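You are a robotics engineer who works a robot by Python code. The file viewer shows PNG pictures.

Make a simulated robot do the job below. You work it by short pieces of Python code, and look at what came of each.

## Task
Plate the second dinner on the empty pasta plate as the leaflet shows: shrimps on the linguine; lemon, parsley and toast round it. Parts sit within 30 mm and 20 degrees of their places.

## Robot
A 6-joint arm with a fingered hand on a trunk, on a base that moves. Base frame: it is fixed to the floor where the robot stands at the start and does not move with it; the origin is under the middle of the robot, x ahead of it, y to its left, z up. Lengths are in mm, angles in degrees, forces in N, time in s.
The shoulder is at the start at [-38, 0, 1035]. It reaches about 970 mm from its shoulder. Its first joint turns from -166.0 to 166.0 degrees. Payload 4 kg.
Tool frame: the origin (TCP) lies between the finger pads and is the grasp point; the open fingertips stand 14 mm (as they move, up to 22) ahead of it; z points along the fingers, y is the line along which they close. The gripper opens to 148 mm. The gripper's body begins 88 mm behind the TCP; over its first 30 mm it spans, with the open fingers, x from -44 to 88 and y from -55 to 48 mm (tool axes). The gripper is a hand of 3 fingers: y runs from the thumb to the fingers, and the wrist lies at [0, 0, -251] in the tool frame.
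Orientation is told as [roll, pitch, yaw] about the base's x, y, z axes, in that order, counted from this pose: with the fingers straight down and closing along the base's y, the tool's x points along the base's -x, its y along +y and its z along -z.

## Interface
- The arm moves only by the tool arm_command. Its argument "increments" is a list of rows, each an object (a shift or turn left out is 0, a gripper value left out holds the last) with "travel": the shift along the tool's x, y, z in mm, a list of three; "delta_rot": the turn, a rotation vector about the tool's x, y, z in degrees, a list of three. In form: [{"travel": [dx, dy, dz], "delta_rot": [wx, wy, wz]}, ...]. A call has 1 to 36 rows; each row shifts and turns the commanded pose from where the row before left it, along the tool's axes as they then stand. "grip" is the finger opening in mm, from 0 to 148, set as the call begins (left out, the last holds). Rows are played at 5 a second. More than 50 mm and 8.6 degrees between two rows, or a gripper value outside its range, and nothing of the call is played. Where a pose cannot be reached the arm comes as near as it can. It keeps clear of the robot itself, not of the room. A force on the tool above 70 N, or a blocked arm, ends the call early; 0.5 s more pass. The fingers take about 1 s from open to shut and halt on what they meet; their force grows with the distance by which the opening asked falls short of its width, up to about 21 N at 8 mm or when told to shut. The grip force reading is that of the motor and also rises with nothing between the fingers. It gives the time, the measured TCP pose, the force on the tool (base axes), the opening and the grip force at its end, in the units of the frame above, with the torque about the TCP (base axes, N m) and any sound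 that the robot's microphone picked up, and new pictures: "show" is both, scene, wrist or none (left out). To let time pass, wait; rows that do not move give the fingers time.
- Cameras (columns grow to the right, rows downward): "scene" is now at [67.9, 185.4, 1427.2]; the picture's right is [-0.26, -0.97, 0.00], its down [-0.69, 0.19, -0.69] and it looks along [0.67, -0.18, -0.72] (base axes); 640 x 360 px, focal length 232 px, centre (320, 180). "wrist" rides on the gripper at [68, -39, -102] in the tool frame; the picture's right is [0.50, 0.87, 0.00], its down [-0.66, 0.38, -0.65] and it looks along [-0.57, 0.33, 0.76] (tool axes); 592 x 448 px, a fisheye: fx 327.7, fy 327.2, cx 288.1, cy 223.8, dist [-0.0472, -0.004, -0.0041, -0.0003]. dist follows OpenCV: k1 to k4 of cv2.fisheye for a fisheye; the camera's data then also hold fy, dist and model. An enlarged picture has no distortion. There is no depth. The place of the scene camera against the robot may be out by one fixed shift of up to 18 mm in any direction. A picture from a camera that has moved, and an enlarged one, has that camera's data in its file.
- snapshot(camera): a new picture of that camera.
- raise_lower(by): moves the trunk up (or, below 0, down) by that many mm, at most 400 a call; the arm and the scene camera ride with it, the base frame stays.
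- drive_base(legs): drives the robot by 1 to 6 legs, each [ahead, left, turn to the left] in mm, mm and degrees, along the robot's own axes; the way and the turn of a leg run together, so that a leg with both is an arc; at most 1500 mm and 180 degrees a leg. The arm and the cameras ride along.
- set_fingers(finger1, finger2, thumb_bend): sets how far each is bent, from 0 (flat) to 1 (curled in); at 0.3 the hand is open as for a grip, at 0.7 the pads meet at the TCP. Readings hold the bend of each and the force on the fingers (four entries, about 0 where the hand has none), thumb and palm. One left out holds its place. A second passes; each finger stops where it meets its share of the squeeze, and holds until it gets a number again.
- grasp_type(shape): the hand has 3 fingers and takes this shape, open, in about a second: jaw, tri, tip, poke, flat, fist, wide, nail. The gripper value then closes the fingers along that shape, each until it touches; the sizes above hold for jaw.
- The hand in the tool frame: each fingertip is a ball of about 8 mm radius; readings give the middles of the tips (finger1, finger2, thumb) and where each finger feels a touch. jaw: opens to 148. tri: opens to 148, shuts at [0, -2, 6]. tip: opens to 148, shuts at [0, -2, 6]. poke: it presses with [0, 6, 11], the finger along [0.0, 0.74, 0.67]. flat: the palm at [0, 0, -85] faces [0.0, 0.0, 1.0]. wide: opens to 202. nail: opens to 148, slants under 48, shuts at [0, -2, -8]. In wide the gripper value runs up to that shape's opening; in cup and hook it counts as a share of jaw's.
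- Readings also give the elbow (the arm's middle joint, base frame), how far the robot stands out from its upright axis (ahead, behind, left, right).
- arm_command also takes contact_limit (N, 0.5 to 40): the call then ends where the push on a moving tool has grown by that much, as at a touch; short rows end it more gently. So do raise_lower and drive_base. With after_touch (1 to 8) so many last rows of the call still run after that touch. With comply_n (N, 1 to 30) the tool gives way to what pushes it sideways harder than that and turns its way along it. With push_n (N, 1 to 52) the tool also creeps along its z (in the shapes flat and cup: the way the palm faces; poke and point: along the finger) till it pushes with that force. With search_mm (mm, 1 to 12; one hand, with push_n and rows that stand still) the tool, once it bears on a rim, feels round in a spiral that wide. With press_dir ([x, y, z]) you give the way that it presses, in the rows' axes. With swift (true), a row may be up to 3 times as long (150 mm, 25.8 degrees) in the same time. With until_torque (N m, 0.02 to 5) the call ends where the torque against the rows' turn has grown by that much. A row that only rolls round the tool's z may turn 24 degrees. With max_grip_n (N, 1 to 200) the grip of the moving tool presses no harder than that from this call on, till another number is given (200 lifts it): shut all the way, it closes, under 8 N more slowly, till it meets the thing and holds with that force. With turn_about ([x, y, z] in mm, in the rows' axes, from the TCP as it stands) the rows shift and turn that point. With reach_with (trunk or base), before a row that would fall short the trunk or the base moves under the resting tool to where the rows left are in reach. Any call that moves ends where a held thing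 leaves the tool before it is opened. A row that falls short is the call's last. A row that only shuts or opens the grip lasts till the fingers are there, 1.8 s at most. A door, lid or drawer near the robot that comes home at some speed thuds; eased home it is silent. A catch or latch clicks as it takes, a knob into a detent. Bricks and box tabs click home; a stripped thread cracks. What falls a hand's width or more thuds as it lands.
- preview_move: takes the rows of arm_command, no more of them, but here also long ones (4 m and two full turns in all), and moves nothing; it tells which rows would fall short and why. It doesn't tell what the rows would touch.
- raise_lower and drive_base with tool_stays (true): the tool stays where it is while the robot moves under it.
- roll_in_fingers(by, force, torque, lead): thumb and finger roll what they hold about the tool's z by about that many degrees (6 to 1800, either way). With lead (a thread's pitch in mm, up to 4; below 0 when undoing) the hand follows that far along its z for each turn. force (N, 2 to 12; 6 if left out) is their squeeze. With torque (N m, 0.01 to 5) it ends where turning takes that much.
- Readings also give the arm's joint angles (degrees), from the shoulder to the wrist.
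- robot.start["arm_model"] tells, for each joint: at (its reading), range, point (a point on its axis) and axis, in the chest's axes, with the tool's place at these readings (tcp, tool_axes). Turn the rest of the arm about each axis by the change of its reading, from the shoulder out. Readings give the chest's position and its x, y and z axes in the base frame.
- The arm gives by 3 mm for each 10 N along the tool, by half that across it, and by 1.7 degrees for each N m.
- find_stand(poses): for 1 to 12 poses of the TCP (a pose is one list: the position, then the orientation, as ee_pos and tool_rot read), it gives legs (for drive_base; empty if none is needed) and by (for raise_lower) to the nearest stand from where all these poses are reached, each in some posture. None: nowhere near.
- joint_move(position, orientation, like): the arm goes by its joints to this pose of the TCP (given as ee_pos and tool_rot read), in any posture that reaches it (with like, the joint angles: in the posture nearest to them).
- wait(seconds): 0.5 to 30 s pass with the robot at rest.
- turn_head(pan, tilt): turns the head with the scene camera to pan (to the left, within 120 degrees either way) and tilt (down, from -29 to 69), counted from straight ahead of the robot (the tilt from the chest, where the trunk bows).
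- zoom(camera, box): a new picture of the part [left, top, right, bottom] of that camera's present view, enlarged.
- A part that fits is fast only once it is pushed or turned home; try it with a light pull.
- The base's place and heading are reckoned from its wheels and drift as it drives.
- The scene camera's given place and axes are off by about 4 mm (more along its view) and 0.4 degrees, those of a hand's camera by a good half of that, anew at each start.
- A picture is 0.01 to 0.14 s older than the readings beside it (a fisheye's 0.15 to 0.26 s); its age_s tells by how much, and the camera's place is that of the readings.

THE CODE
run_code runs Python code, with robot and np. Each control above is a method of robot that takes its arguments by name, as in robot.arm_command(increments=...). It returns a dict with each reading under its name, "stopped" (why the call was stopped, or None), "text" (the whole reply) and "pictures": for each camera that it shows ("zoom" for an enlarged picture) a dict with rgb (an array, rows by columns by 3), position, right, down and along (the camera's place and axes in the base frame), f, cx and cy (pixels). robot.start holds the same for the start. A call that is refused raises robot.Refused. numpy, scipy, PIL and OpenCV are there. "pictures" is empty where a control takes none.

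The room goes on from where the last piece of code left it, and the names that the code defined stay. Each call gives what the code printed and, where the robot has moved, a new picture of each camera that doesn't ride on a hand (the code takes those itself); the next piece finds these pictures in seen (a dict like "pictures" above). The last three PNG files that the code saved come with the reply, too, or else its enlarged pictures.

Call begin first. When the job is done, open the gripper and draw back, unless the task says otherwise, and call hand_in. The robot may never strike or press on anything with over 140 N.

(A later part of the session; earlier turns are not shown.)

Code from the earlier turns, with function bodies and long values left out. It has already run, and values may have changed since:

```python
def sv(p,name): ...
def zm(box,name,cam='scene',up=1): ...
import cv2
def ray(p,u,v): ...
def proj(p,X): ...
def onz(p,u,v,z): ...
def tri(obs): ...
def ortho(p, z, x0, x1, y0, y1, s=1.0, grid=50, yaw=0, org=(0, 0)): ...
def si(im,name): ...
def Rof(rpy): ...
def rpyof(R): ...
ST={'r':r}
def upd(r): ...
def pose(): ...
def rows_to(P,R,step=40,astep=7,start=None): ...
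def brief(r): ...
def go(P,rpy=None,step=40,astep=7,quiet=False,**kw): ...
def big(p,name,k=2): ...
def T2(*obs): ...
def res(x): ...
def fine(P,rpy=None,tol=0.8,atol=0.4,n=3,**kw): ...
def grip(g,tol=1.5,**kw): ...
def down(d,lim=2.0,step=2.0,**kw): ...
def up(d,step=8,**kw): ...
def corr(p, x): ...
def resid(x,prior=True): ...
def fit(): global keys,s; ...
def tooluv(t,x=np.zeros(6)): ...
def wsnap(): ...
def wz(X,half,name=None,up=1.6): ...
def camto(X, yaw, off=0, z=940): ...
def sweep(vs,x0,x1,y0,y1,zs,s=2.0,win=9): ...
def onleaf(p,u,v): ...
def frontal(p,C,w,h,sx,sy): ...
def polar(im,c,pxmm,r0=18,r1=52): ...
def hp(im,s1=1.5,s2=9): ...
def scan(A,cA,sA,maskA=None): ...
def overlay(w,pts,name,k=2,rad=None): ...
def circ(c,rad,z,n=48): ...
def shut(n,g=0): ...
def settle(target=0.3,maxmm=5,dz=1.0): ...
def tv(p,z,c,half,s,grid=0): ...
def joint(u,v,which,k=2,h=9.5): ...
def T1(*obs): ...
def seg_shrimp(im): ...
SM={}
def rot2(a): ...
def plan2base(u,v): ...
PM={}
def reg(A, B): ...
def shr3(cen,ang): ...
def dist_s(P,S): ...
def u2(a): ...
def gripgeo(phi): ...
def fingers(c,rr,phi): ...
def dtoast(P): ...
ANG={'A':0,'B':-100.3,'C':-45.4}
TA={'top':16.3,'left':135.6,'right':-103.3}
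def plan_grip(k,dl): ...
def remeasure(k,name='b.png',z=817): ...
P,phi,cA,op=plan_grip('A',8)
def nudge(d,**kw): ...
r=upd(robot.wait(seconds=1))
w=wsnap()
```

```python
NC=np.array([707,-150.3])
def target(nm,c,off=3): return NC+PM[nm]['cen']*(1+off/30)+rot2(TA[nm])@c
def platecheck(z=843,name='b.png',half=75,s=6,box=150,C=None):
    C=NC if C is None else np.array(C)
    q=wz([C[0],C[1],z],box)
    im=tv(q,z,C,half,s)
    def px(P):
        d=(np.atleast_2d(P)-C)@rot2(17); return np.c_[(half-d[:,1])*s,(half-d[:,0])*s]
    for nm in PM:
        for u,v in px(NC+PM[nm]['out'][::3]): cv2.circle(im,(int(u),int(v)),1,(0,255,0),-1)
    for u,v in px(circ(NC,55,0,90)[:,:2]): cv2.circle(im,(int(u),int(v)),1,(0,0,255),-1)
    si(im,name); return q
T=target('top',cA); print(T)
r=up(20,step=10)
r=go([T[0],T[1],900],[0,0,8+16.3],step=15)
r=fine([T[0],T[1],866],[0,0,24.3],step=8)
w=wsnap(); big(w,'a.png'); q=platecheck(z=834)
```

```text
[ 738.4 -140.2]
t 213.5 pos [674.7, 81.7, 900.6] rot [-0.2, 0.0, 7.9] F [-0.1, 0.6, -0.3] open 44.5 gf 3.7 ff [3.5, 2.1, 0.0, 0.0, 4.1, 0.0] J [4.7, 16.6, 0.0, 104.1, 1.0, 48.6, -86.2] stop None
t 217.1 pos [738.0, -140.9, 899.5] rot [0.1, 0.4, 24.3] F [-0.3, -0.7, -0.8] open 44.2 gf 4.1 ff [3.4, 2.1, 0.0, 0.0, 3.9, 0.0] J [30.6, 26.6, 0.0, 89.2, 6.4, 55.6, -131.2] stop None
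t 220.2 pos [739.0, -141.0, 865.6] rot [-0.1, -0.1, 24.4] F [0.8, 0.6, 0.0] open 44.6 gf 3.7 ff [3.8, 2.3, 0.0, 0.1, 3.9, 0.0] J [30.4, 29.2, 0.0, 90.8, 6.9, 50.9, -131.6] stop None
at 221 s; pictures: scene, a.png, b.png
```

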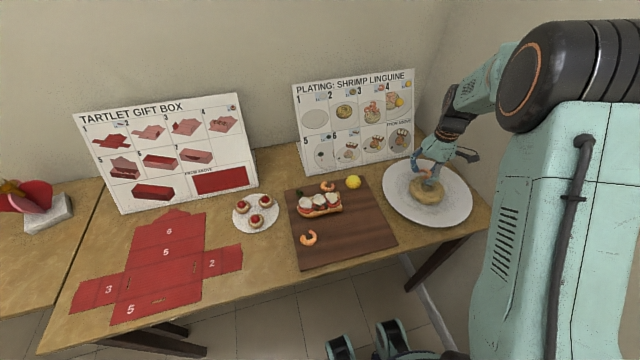

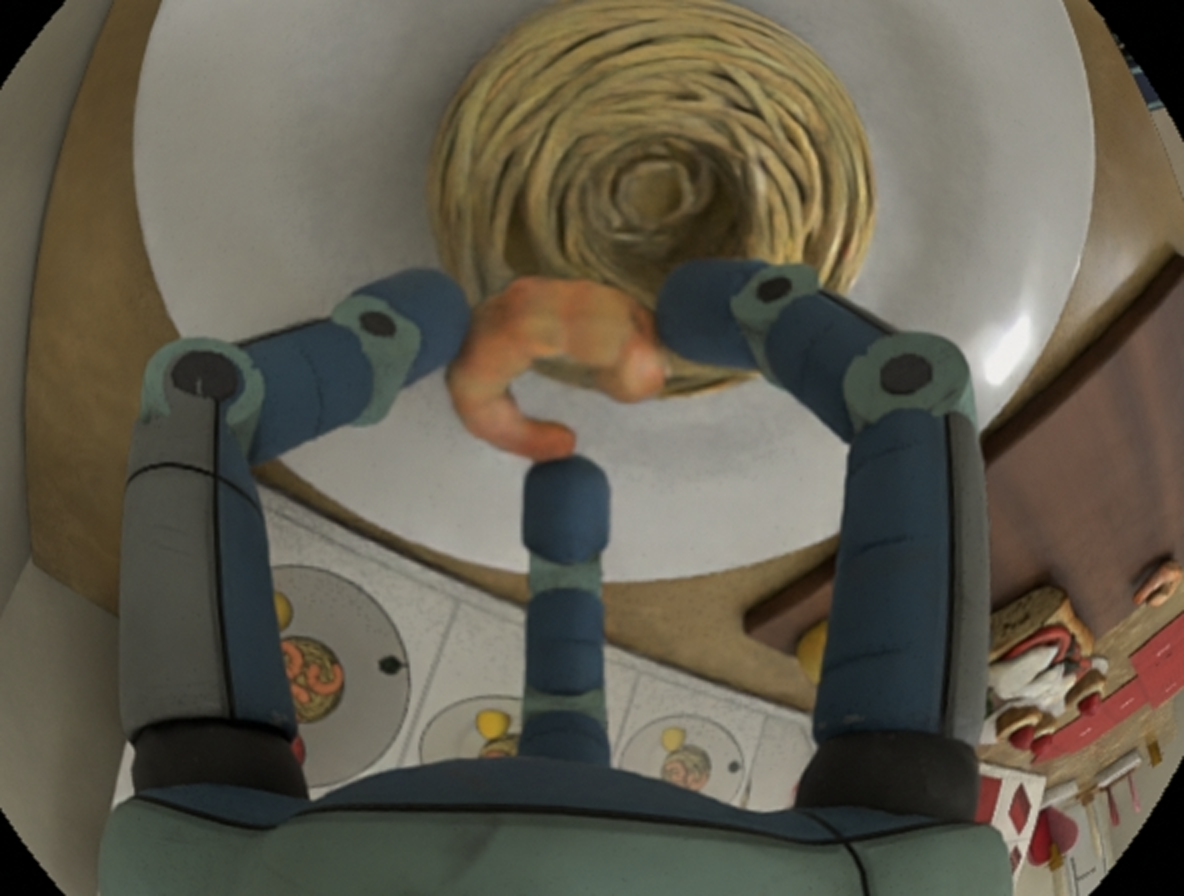

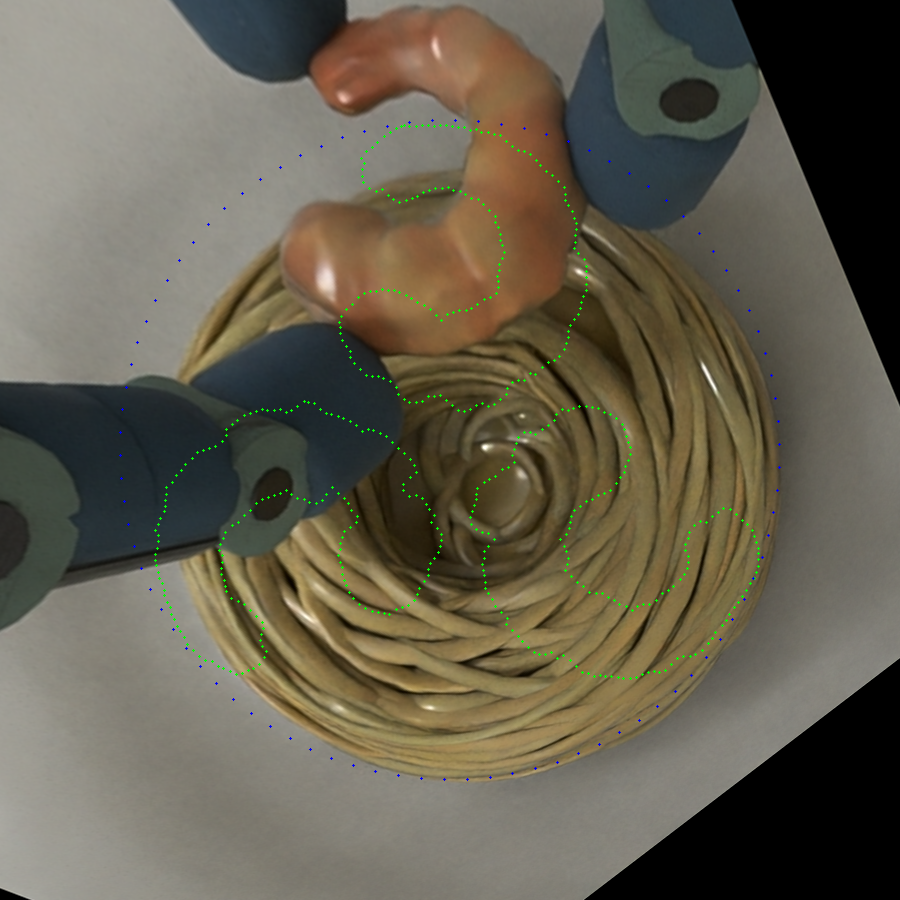

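```python
r=nudge([-2.5,-1.5,-5])
r=down(16,lim=2.0,step=1.0)
r=upd(robot.wait(seconds=1)); print(r['ee_pos'],r['mean force'],r['finger forces'],r['opening'],r.get('touch'))
w=wsnap(); big(w,'a.png'); q=platecheck(z=ST['r']['ee_pos'][2]-10)
```

```text
t 221.6 pos [736.3, -141.9, 861.0] rot [0.1, 0.3, 23.9] F [0.4, 1.0, 0.5] open 44.6 gf 3.3 ff [3.3, 2.0, 0.0, 0.0, 4.0, 0.0] J [30.5, 29.5, 0.0, 91.1, 6.8, 50.7, -131.2] stop None
t 224.7 pos [736.3, -141.1, 850.3] rot [0.0, 0.3, 23.9] F [0.4, -0.6, 0.1] open 44.2 gf 4.4 ff [3.4, 2.3, 0.0, 0.1, 4.3, 0.0] J [30.3, 30.3, 0.0, 91.6, 6.8, 49.4, -131.2] stop stopped in row 13: the force on the tool changed by as much as was asked; the commanded pose now lies on the row's line, as far along as the tool got
[736.3, -141.1, 850.3] [0.33, -0.28, 1.24] [3.4, 2.6, 0.0, 0.1, 3.8, 0.0] 44.2 [[21.0, 11.5, 7.1], [-20.7, 11.1, 7.7], [-0.2, -23.2, 5.9]]
at 226 s; pictures: scene, a.png, b.png
```

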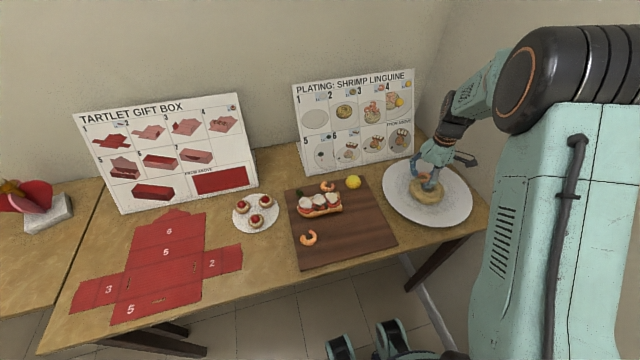

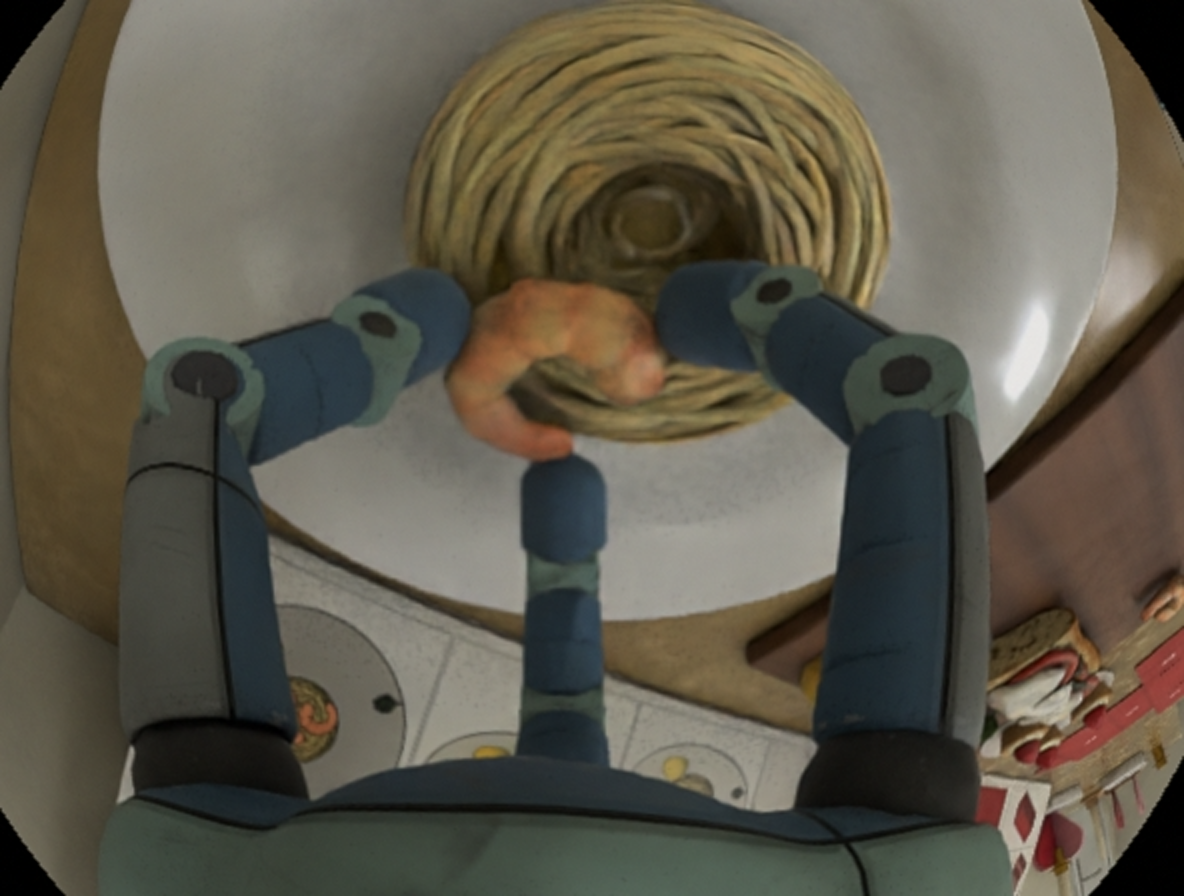

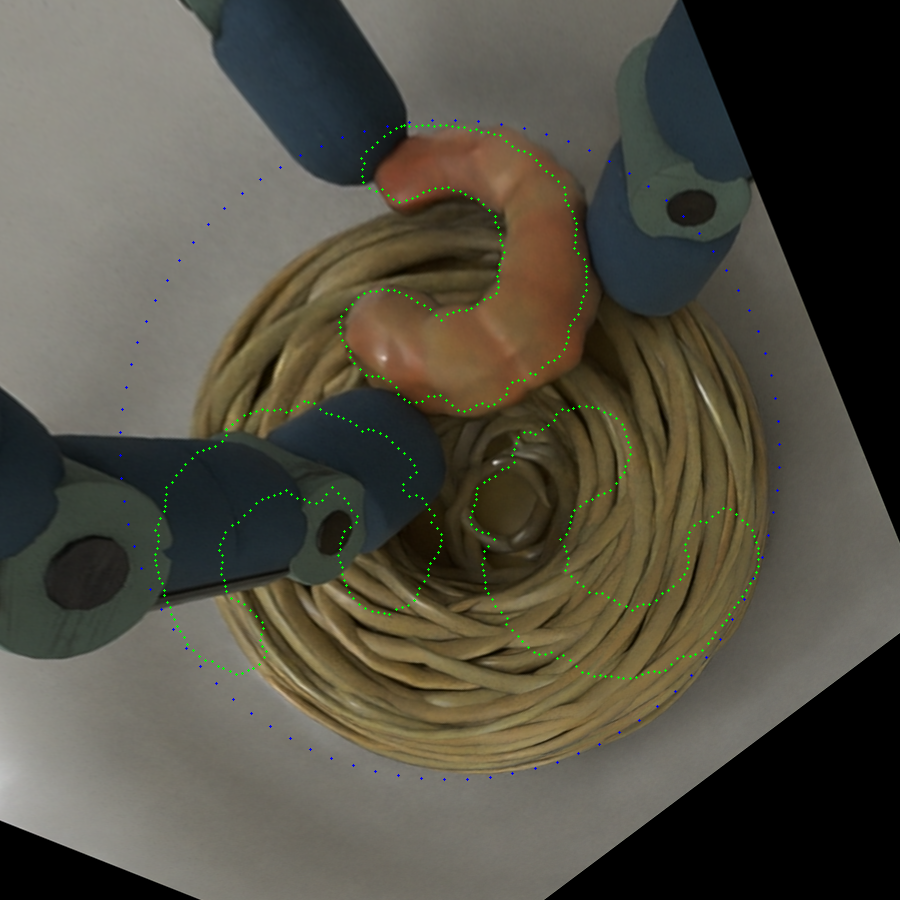

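```python
r=upd(robot.arm_command(increments=[{},{},{},{}],grip=53)); brief(r)
w=wsnap(); big(w,'a.png')
r=up(18,step=3); r=up(60,step=15)
r=grip(120)
r=go(camto(NC,-13,20,945),[0,0,-13],step=20)
w=wsnap(); q=platecheck(z=841,box=130)
```

```text
t 227.8 pos [736.3, -141.1, 849.8] rot [0.1, 0.3, 23.9] F [0.3, 0.2, 0.2] open 52.3 gf 0.0 ff [0.0, 0.0, 0.1, 0.1, 0.0, 0.0] J [30.3, 30.4, 0.0, 91.5, 6.9, 49.4, -131.3] stop None
t 229.8 pos [735.6, -142.5, 869.3] rot [0.0, 0.3, 23.9] F [0.0, 0.1, 0.8] open 52.3 gf 0.0 ff [0.0, 0.0, 0.1, 0.0, 0.1, 0.1] J [30.5, 28.7, 0.0, 91.0, 6.7, 51.6, -131.1] stop None
t 231.1 pos [735.8, -142.4, 929.2] rot [0.0, 0.3, 23.9] F [-0.2, 0.3, -0.2] open 52.5 gf 0.2 ff [0.0, 0.0, 0.0, 0.1, 0.0, 0.0] J [31.2, 24.3, 0.0, 87.7, 6.2, 59.3, -130.8] stop None
t 233.1 pos [736.0, -142.6, 929.3] rot [0.1, 0.3, 23.9] F [-0.1, 0.8, 0.3] open 118.4 gf 0.0 ff [0.1, 0.1, 0.0, 0.1, 0.1, 0.0] J [31.1, 24.3, 0.0, 87.7, 6.2, 59.3, -130.8] stop None
[[59.4, 34.1, 6.4], [-59.2, 34.6, 5.8], [-0.6, -68.2, 5.4]] None
t 234.8 pos [763.3, -132.0, 944.5] rot [0.3, 0.0, -12.9] F [0.8, 0.1, -0.4] open 118.4 gf 0.1 ff [0.0, 0.0, 0.0, 0.1, 0.1, 0.0] J [29.8, 26.9, 0.0, 80.3, 6.2, 63.7, -92.2] stop None
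at 235 s; pictures: scene, a.png, b.png
```

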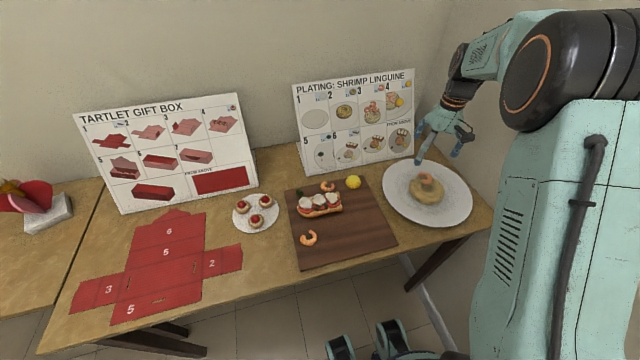

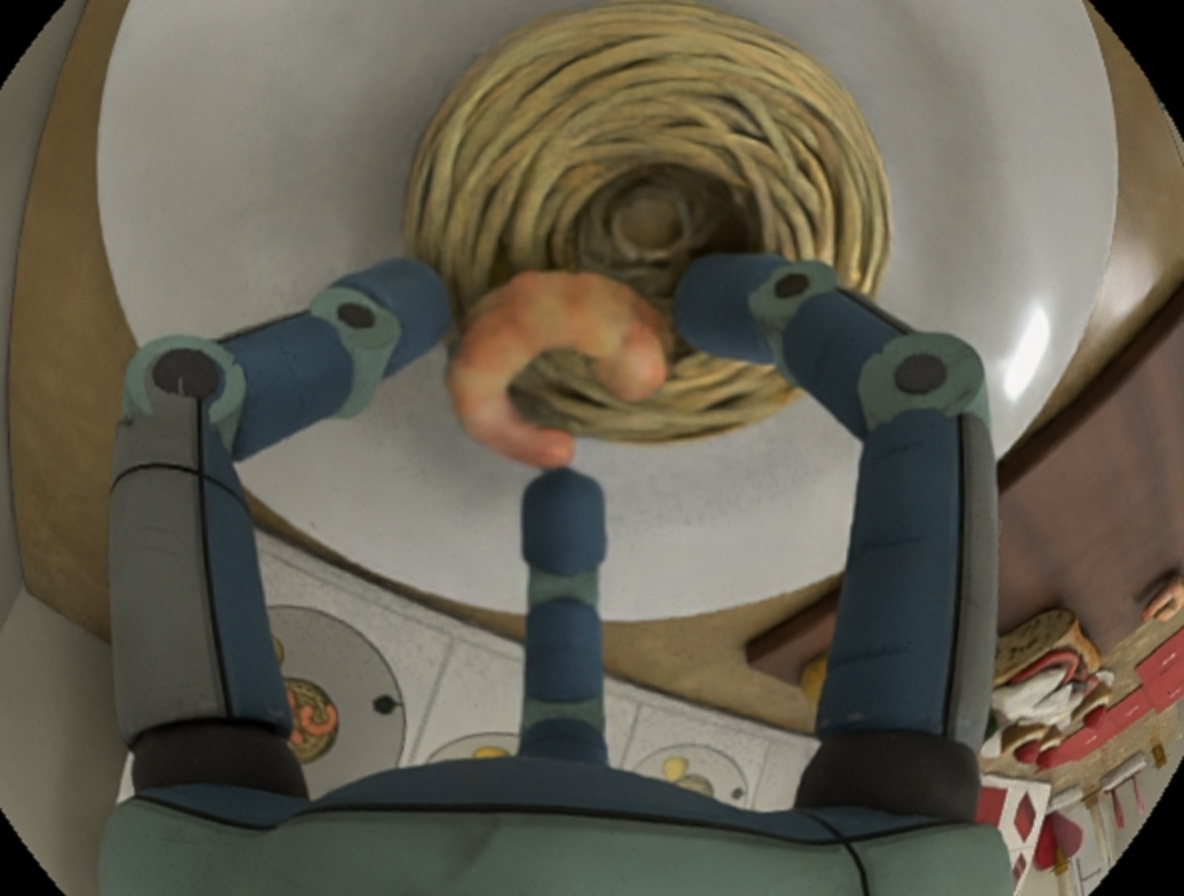

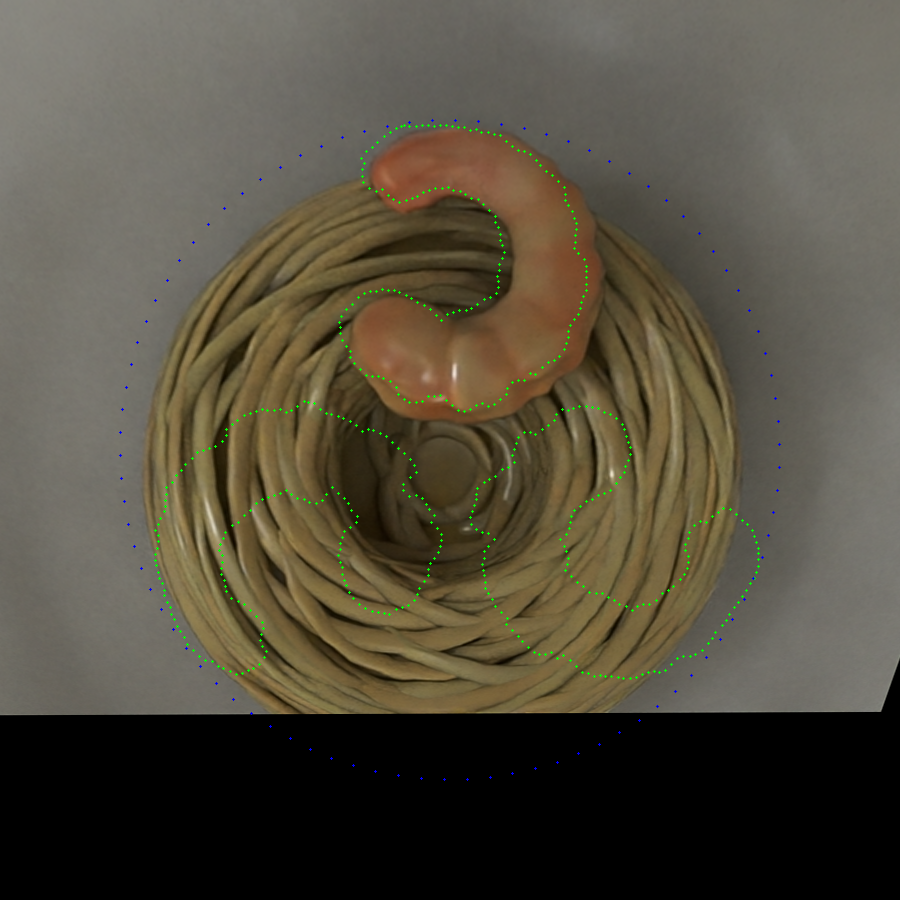

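```python
topcen=NC+PM['top']['cen']+rot2(17)@np.array([-1.0,-2.3])
NC=np.array([705.5,-149.8])
GG={dl:gripgeo(270+dl) for dl in range(-40,-14,2)}
def clear(nm,cen,dl,others,dang=0):
    c,rr,na=GG[dl]; F=fingers(cen+rot2(TA[nm]+dang)@c,rr+2.5,270+dl+TA[nm]+dang)
    S=shr3(cen,TA[nm]+dang)
    return [round(float(dist_s(F,o)[0].min()-9.5),1) for o in others],[round(float((dist_s(S[:,:3],o)[0]-S[:,3]).min()),1) for o in others]
Stop=shr3(topcen,TA['top'])
for off in (2,4):
    cen={n:NC+PM[n]['cen']*(1+off/30) for n in PM}
    for nm,ot in (('left','right'),('right','left')):
        for dl in (-36,-34,-32,-30,-28,-26):
            print(off,nm,dl,clear(nm,cen[nm],dl,[Stop,shr3(cen[ot],TA[ot])]))
for dl in (-40,-38,-36,-34,-32,-30):
    c,rr,na=GG[dl]; F=fingers(SM['B']['cen']+rot2(ANG['B'])@c+2*u2(15),rr+5,270+dl+ANG['B']); print(dl,na,dtoast(F).reshape(3,-1).min(1)-9.5)
```

```text
2 left -36 ([1.3, 4.9], [8.5, 8.5])
2 left -34 ([2.3, 3.8], [8.5, 8.5])
2 left -32 ([3.3, 2.7], [8.5, 8.5])
2 left -30 ([4.4, 1.6], [8.5, 8.5])
2 left -28 ([5.5, 0.5], [8.5, 8.5])
2 left -26 ([6.6, -0.6], [8.5, 8.5])
2 right -36 ([1.2, -0.7], [5.6, 8.5])
2 right -34 ([0.1, 0.4], [5.6, 8.5])
2 right -32 ([-1.0, 1.4], [5.6, 8.5])
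2 right -30 ([-2.1, 2.6], [5.6, 8.5])
2 right -28 ([-3.1, 3.7], [5.6, 8.5])
2 right -26 ([-4.2, 4.7], [5.6, 8.5])
4 left -36 ([3.1, 7.3], [10.1, 11.9])
4 left -34 ([4.2, 6.1], [10.1, 11.9])
4 left -32 ([5.2, 5.0], [10.1, 11.9])
4 left -30 ([6.3, 3.9], [10.1, 11.9])
4 left -28 ([7.4, 2.8], [10.1, 11.9])
4 left -26 ([8.5, 1.7], [10.1, 11.9])
4 right -36 ([3.0, 1.7], [7.4, 11.9])
4 right -34 ([1.9, 2.8], [7.4, 11.9])
4 right -32 ([0.8, 3.9], [7.4, 11.9])
4 right -30 ([-0.3, 5.0], [7.4, 11.9])
4 right -28 ([-1.3, 6.2], [7.4, 11.9])
4 right -26 ([-2.4, 7.3], [7.4, 11.9])
-40 [7, -1, -29] [ 4.9  0.3 59.1]
-38 [7, 2, -27] [ 3.8  2.1 59.7]
-36 [8, 6, -24] [ 2.7  3.8 60.3]
-34 [10, -6, -23] [ 1.5  5.5 60.7]
-32 [10, -2, -21] [ 0.4  7.2 61. ]
-30 [12, -8, -20] [-0.7  8.9 61.2]
at 235 s; pictures: none, as the robot has not moved
```

```python
P,phi,cB,op=plan_grip('B',-36); print(P,phi,op)
P=P+1.5*u2(15)
r=go([700,-100,950],[0,0,-16.3],step=25); r=grip(56)
r=go([P[0],P[1],930],[0,0,-16.3],step=30)
r=fine([P[0],P[1],868],[0,0,-16.3],step=12)
w=wsnap(); big(w,'a.png'); q=remeasure('B',z=817.5)
```

```text
[709.6 169. ] 133.7 45.12134444193302
t 236.3 pos [702.3, -101.3, 949.5] rot [-0.2, -0.2, -16.3] F [0.6, 0.2, -0.2] open 118.4 gf 0.0 ff [0.0, 0.0, 0.0, 0.0, 0.0, 0.1] J [27.5, 16.5, 0.0, 96.7, 5.5, 57.3, -86.7] stop None
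t 238.2 pos [700.8, -101.4, 950.3] rot [-0.1, -0.1, -16.3] F [0.1, -0.2, 0.6] open 54.9 gf 0.0 ff [0.1, 0.0, 0.1, 0.0, 0.0, 0.1] J [27.5, 16.5, 0.0, 96.6, 5.5, 57.5, -86.8] stop None
[[31.4, 17.8, 5.6], [-30.8, 18.1, 6.3], [-0.8, -36.1, 5.9]] None
t 240.7 pos [711.6, 168.8, 929.9] rot [0.0, 0.0, -16.2] F [0.1, -0.1, -0.3] open 55.5 gf 0.1 ff [0.1, 0.1, 0.0, 0.0, 0.0, 0.0] J [-3.9, 22.5, 0.0, 88.1, -0.9, 58.9, -52.4] stop None
t 242.7 pos [711.6, 169.6, 868.1] rot [0.1, 0.1, -16.2] F [-0.4, 0.3, -0.1] open 55.5 gf 0.2 ff [0.0, 0.0, 0.0, 0.0, 0.0, 0.0] J [-3.8, 27.2, 0.0, 91.6, -0.9, 50.7, -52.4] stop None
at 243 s; pictures: scene, a.png, b.png
```

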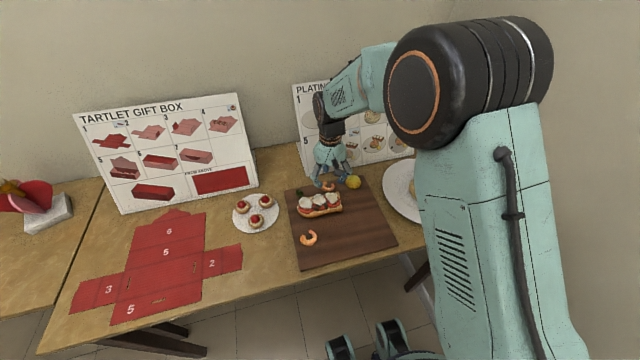

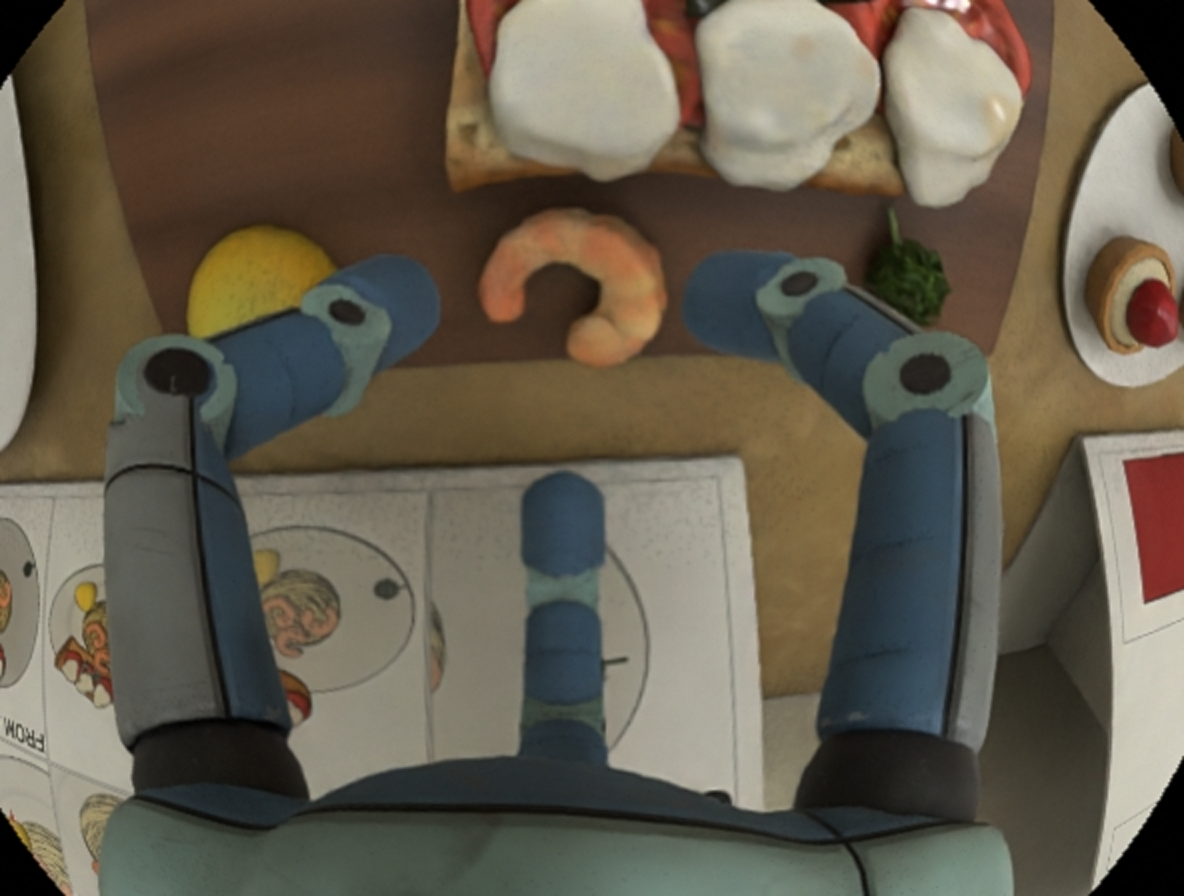

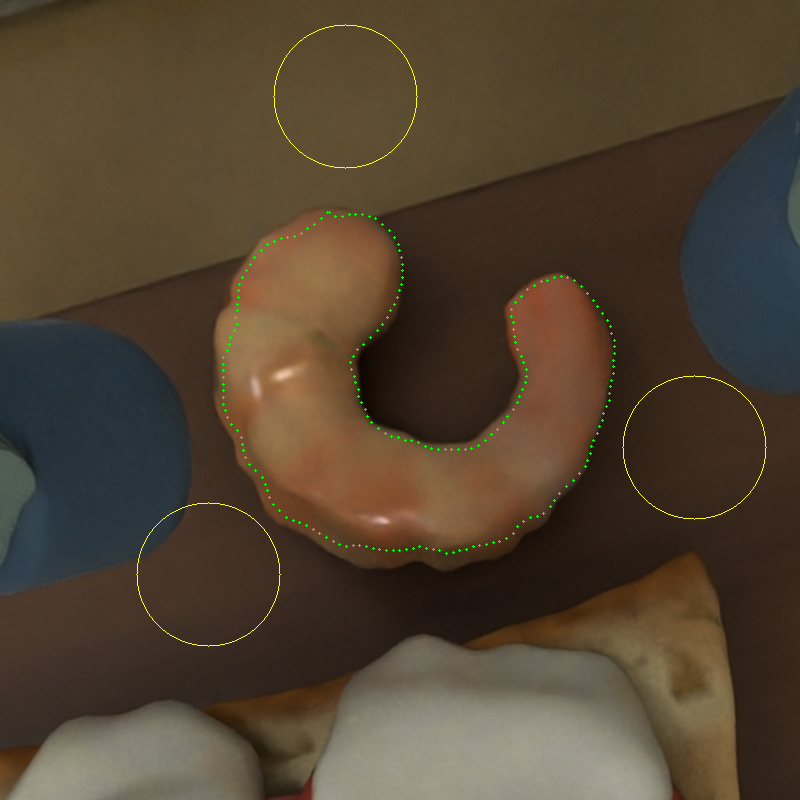

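```python
r=go([710.5,169,846],[0,0,-16.3],step=5,contact_limit=2.5)
if not r['stopped']:
    r=down(24,lim=2.5,step=1.5); print(r['fingertips'],r.get('touch'))
w=wsnap(); big(w,'a.png'); print(ST['r']['mean force'],ST['r']['finger forces'],ST['r'].get('touch'))
q=remeasure('B',z=817.5)
```

```text
t 244.6 pos [710.2, 169.2, 846.8] rot [0.0, 0.0, -16.7] F [0.0, 0.4, -0.7] open 55.5 gf 0.0 ff [0.0, 0.1, 0.0, 0.0, 0.0, 0.0] J [-3.8, 28.8, 0.0, 92.6, -0.9, 48.1, -51.9] stop None
t 248.3 pos [712.0, 169.9, 827.6] rot [0.0, 0.0, -16.7] F [0.2, -0.1, 0.8] open 55.8 gf 0.0 ff [0.8, 0.0, 0.0, 0.0, 0.0, 0.0] J [-3.7, 30.7, 0.0, 92.9, -0.9, 45.9, -52.0] stop stopped in row 16: the force on the tool changed by as much as was asked; the commanded pose now lies on the row's line, as far along as the tool got
[[31.4, 17.8, 5.6], [-30.8, 18.1, 6.3], [-0.8, -36.1, 5.9]] [[31.0, 16.5, 16.1], None, None]
[-0.03, -0.43, 0.7] [0.7, 0.0, 0.1, 0.1, 0.1, 0.1] [[31.0, 17.0, 15.5], None, None]
at 249 s; pictures: scene, a.png, b.png
```

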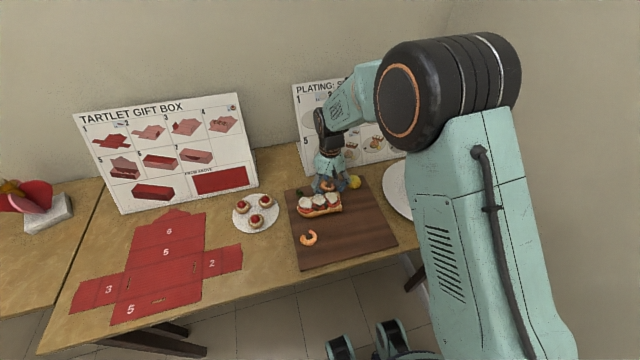

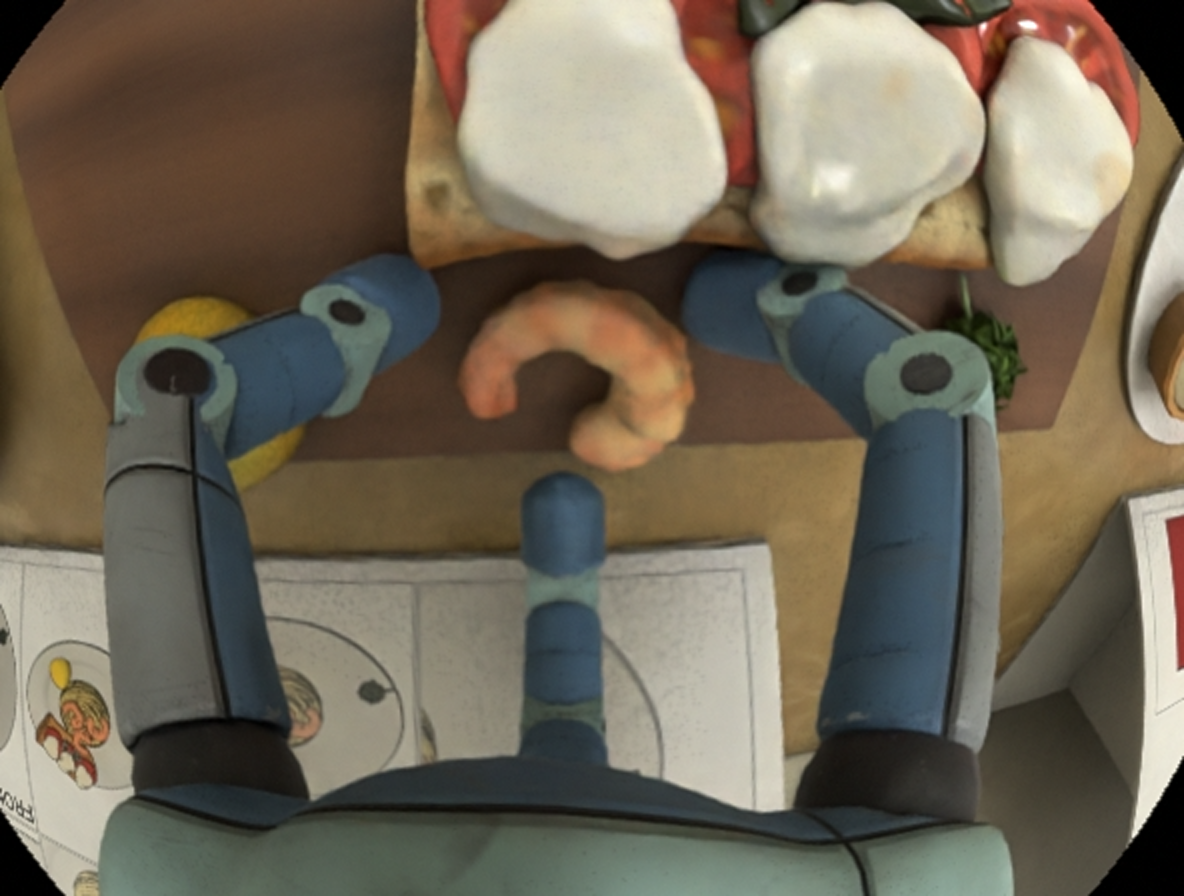

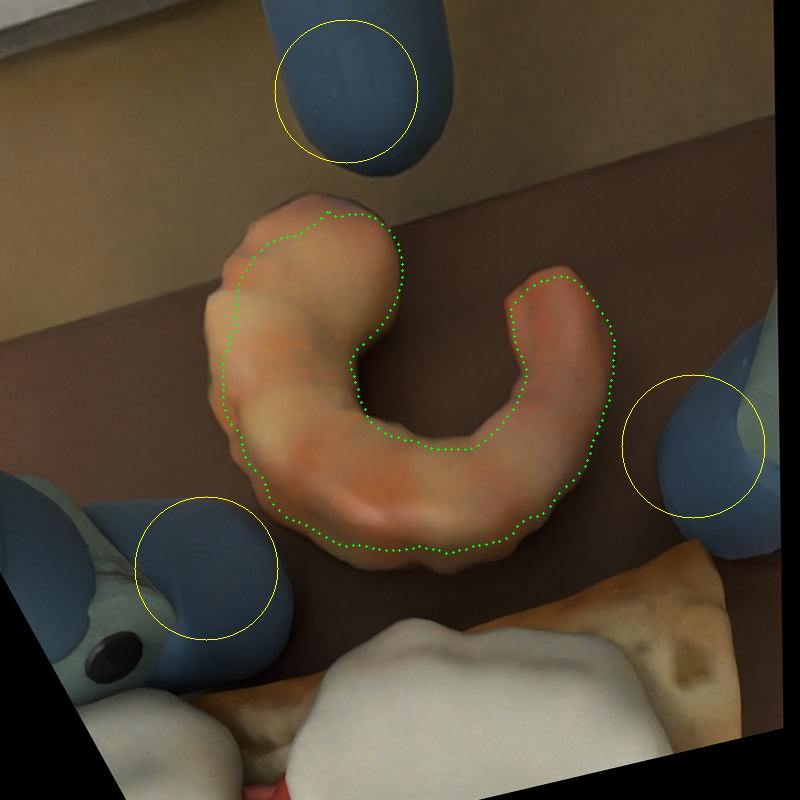

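```python
r=nudge([-1.0,1.8,0.7])
r=shut(4)
w=wsnap(); big(w,'a.png'); brief(ST['r']); print(ST['r'].get('touch'))
```

```text
t 249.9 pos [710.9, 169.7, 826.9] rot [0.0, 0.0, -16.7] F [0.2, -0.2, 0.4] open 55.9 gf 0.0 ff [0.1, 0.0, 0.0, 0.1, 0.1, 0.0] J [-3.8, 30.6, 0.0, 93.0, -1.0, 45.8, -51.8] stop None
   251.2 43.3 3.9 [3.8, 3.2, 0.0, 0.1, 2.9, 0.0] [0.7, -0.4, 0.7] None
[[26.0, 13.9, 6.0], [-25.0, 14.0, 5.9], [0.0, -27.3, 4.8]] [[21.2, 11.0, 4.7], [-18.0, 14.1, 5.8], [0.1, -21.9, 5.7]]
t 251.7 pos [711.3, 169.8, 827.2] rot [0.0, 0.0, -16.7] F [-0.3, 0.6, 0.8] open 42.9 gf 4.0 ff [4.0, 3.5, 0.0, 0.0, 2.9, 0.0] J [-3.8, 30.6, 0.0, 93.0, -1.0, 45.8, -51.8] stop None
[[21.6, 10.7, 5.3], [-19.4, 13.8, 4.7], [0.2, -22.1, 4.6]]
at 252 s; pictures: scene, a.png
```

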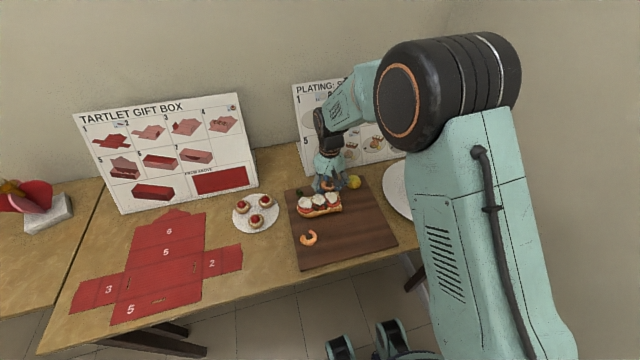

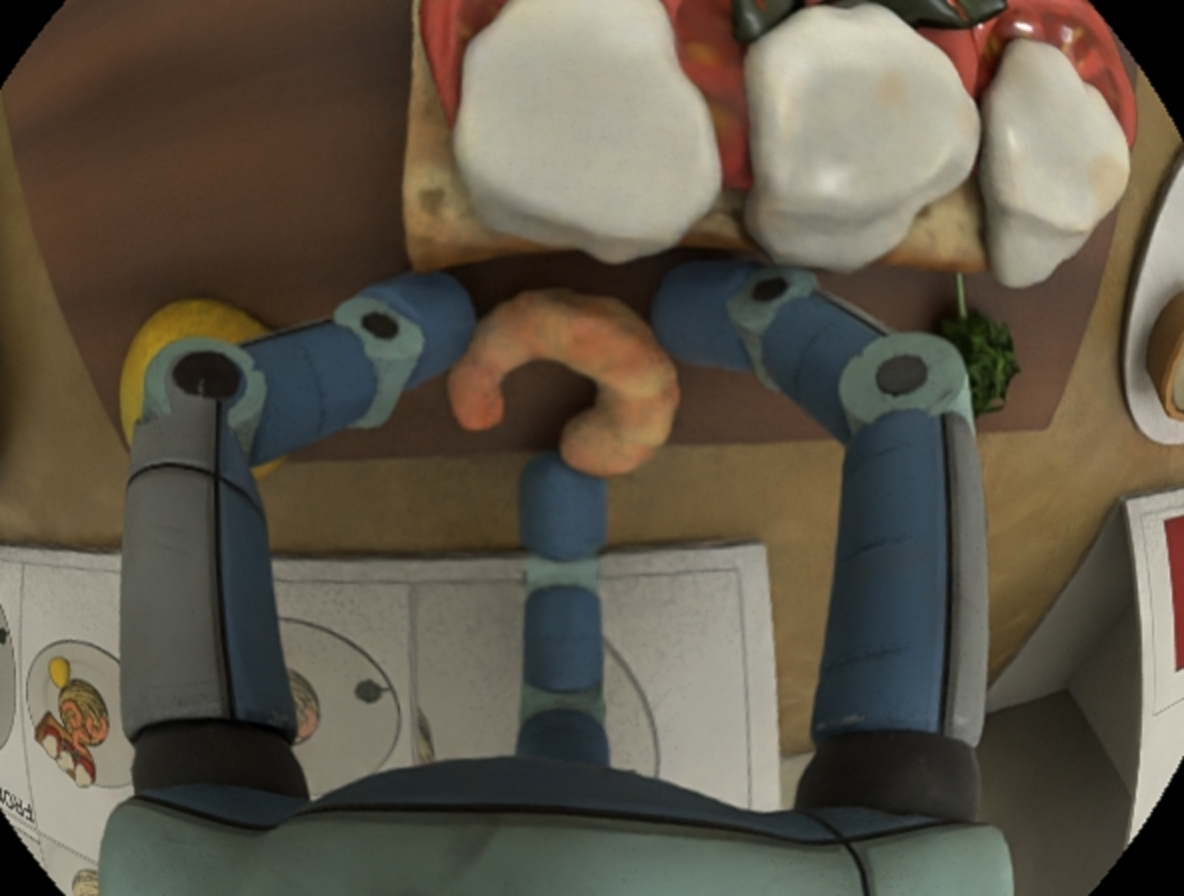

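```python
r=up(8,step=2); r=upd(robot.wait(seconds=2)); print(r['mean force'],r['finger forces'],r['opening'],r.get('touch'))
w=wsnap(); big(w,'a.png')
if r['opening']>40:
    r=up(60,step=8); r=upd(robot.wait(seconds=1)); print(r['mean force'],r['finger forces'],r['opening'],r.get('touch'))
    w=wsnap(); big(w,'a.png')
```

```text
t 252.7 pos [709.8, 169.6, 835.4] rot [0.0, 0.0, -16.7] F [0.8, -0.5, 0.5] open 42.9 gf 3.6 ff [4.0, 3.5, 0.0, 0.0, 2.9, 0.0] J [-3.9, 29.9, 0.0, 93.0, -1.0, 46.6, -51.8] stop None
[0.24, -0.08, -0.19] [3.6, 2.9, 0.0, 0.1, 2.8, 0.0] 42.9 [[20.0, 11.8, 5.1], [-19.2, 14.4, 6.0], [-0.2, -21.6, 4.9]]
t 257.2 pos [709.2, 169.5, 895.4] rot [0.0, 0.0, -16.7] F [-0.8, 0.6, 0.3] open 42.8 gf 3.7 ff [3.8, 2.9, 0.0, 0.0, 2.5, 0.0] J [-3.9, 24.7, 0.0, 90.7, -0.9, 53.9, -51.9] stop None
[-0.22, 0.08, 0.02] [3.8, 2.9, 0.0, 0.1, 2.6, 0.1] 42.8 [[19.7, 11.7, 4.8], [-18.9, 15.4, 5.2], [0.3, -22.1, 5.1]]
at 259 s; pictures: scene, a.png
```

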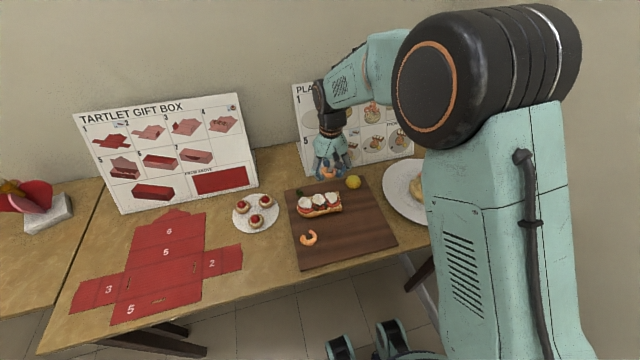

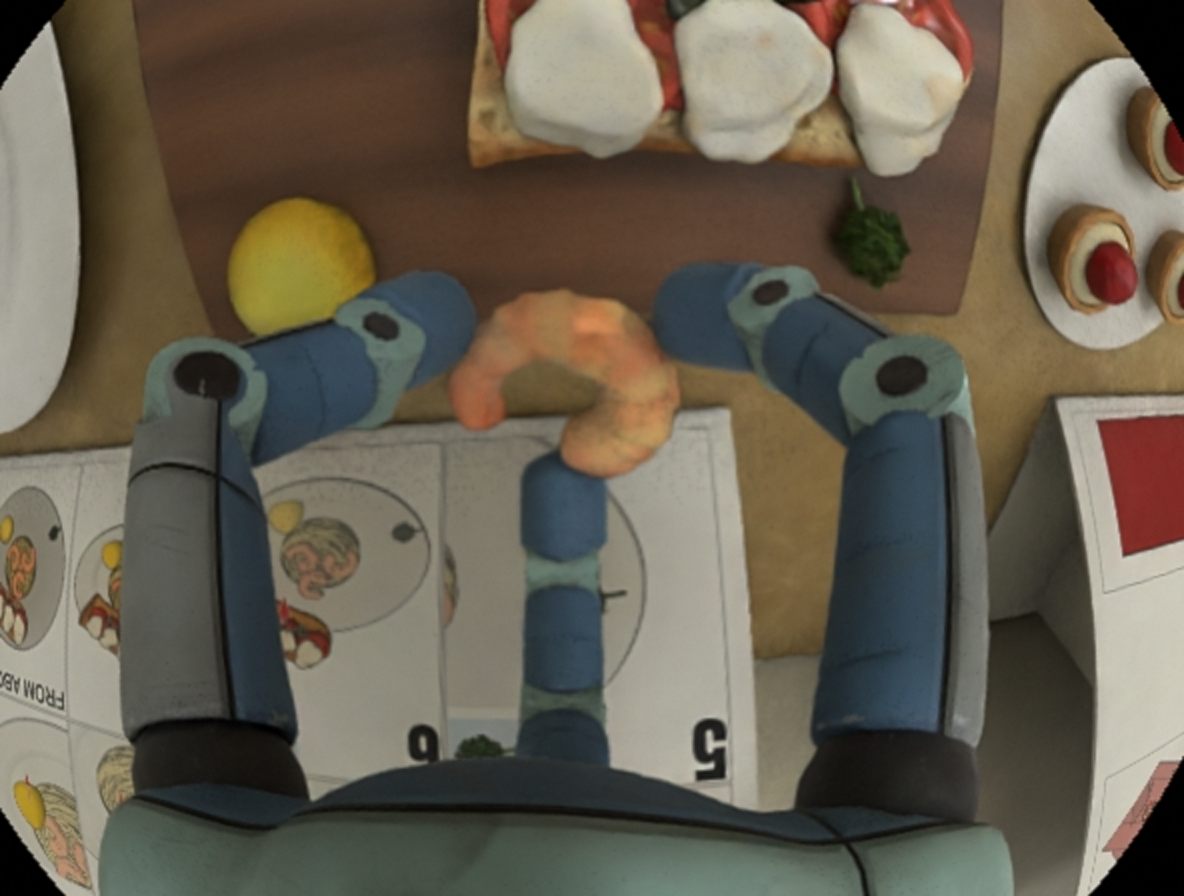

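```python
def platecheck(z=843,name='b.png',half=75,s=6,box=150,C=None,tips_=True):
    C=NC if C is None else np.array(C)
    q=wz([C[0],C[1],z],box)
    im=tv(q,z,C,half,s)
    def px(P):
        d=(np.atleast_2d(P)-C)@rot2(17); return np.c_[(half-d[:,1])*s,(half-d[:,0])*s]
    for nm in PM:
        for u,v in px(NC+PM[nm]['out'][::3]): cv2.circle(im,(int(u),int(v)),1,(0,255,0),-1)
    for u,v in px(circ(NC,55,0,90)[:,:2]): cv2.circle(im,(int(u),int(v)),1,(0,0,255),-1)
    if tips_:
        p,R=pose()
        for t in ST['r']['fingertips']:
            u,v=px((p+R@np.array(t))[:2])[0]; cv2.circle(im,(int(u),int(v)),int(9.5*s),(255,255,0),1)
    si(im,name); return q
T=target('right',cB,3.5)-1.5*u2(17); print(T)
r=go([700,100,905],[0,0,-17],step=12)
r=go([T[0],T[1],905],[0,0,-19.5],step=15)
r=fine([T[0],T[1],874],[0,0,-19.5],step=8)
w=wsnap(); big(w,'a.png'); q=platecheck(z=841)
```

```text
[ 694.3 -185.1]
t 260.2 pos [701.6, 101.7, 906.4] rot [0.1, 0.0, -16.7] F [0.4, -0.7, -1.0] open 42.9 gf 3.8 ff [4.1, 2.9, 0.0, 0.0, 2.8, 0.1] J [3.2, 20.0, 0.0, 97.1, 0.8, 52.3, -59.9] stop None
t 264.6 pos [693.8, -184.5, 904.1] rot [-0.2, -0.1, -19.5] F [0.1, -0.1, 0.2] open 42.0 gf 3.8 ff [4.1, 2.9, 0.0, 0.0, 2.8, 0.0] J [36.8, 22.4, 0.0, 96.6, 7.7, 52.6, -94.3] stop None
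t 267.7 pos [695.4, -184.6, 873.2] rot [0.1, 0.1, -19.1] F [0.2, 0.6, 0.0] open 42.0 gf 4.5 ff [4.3, 3.0, 0.0, 0.0, 2.5, 0.1] J [36.4, 25.2, 0.0, 97.7, 8.5, 48.9, -95.4] stop None
at 268 s; pictures: scene, a.png, b.png
```

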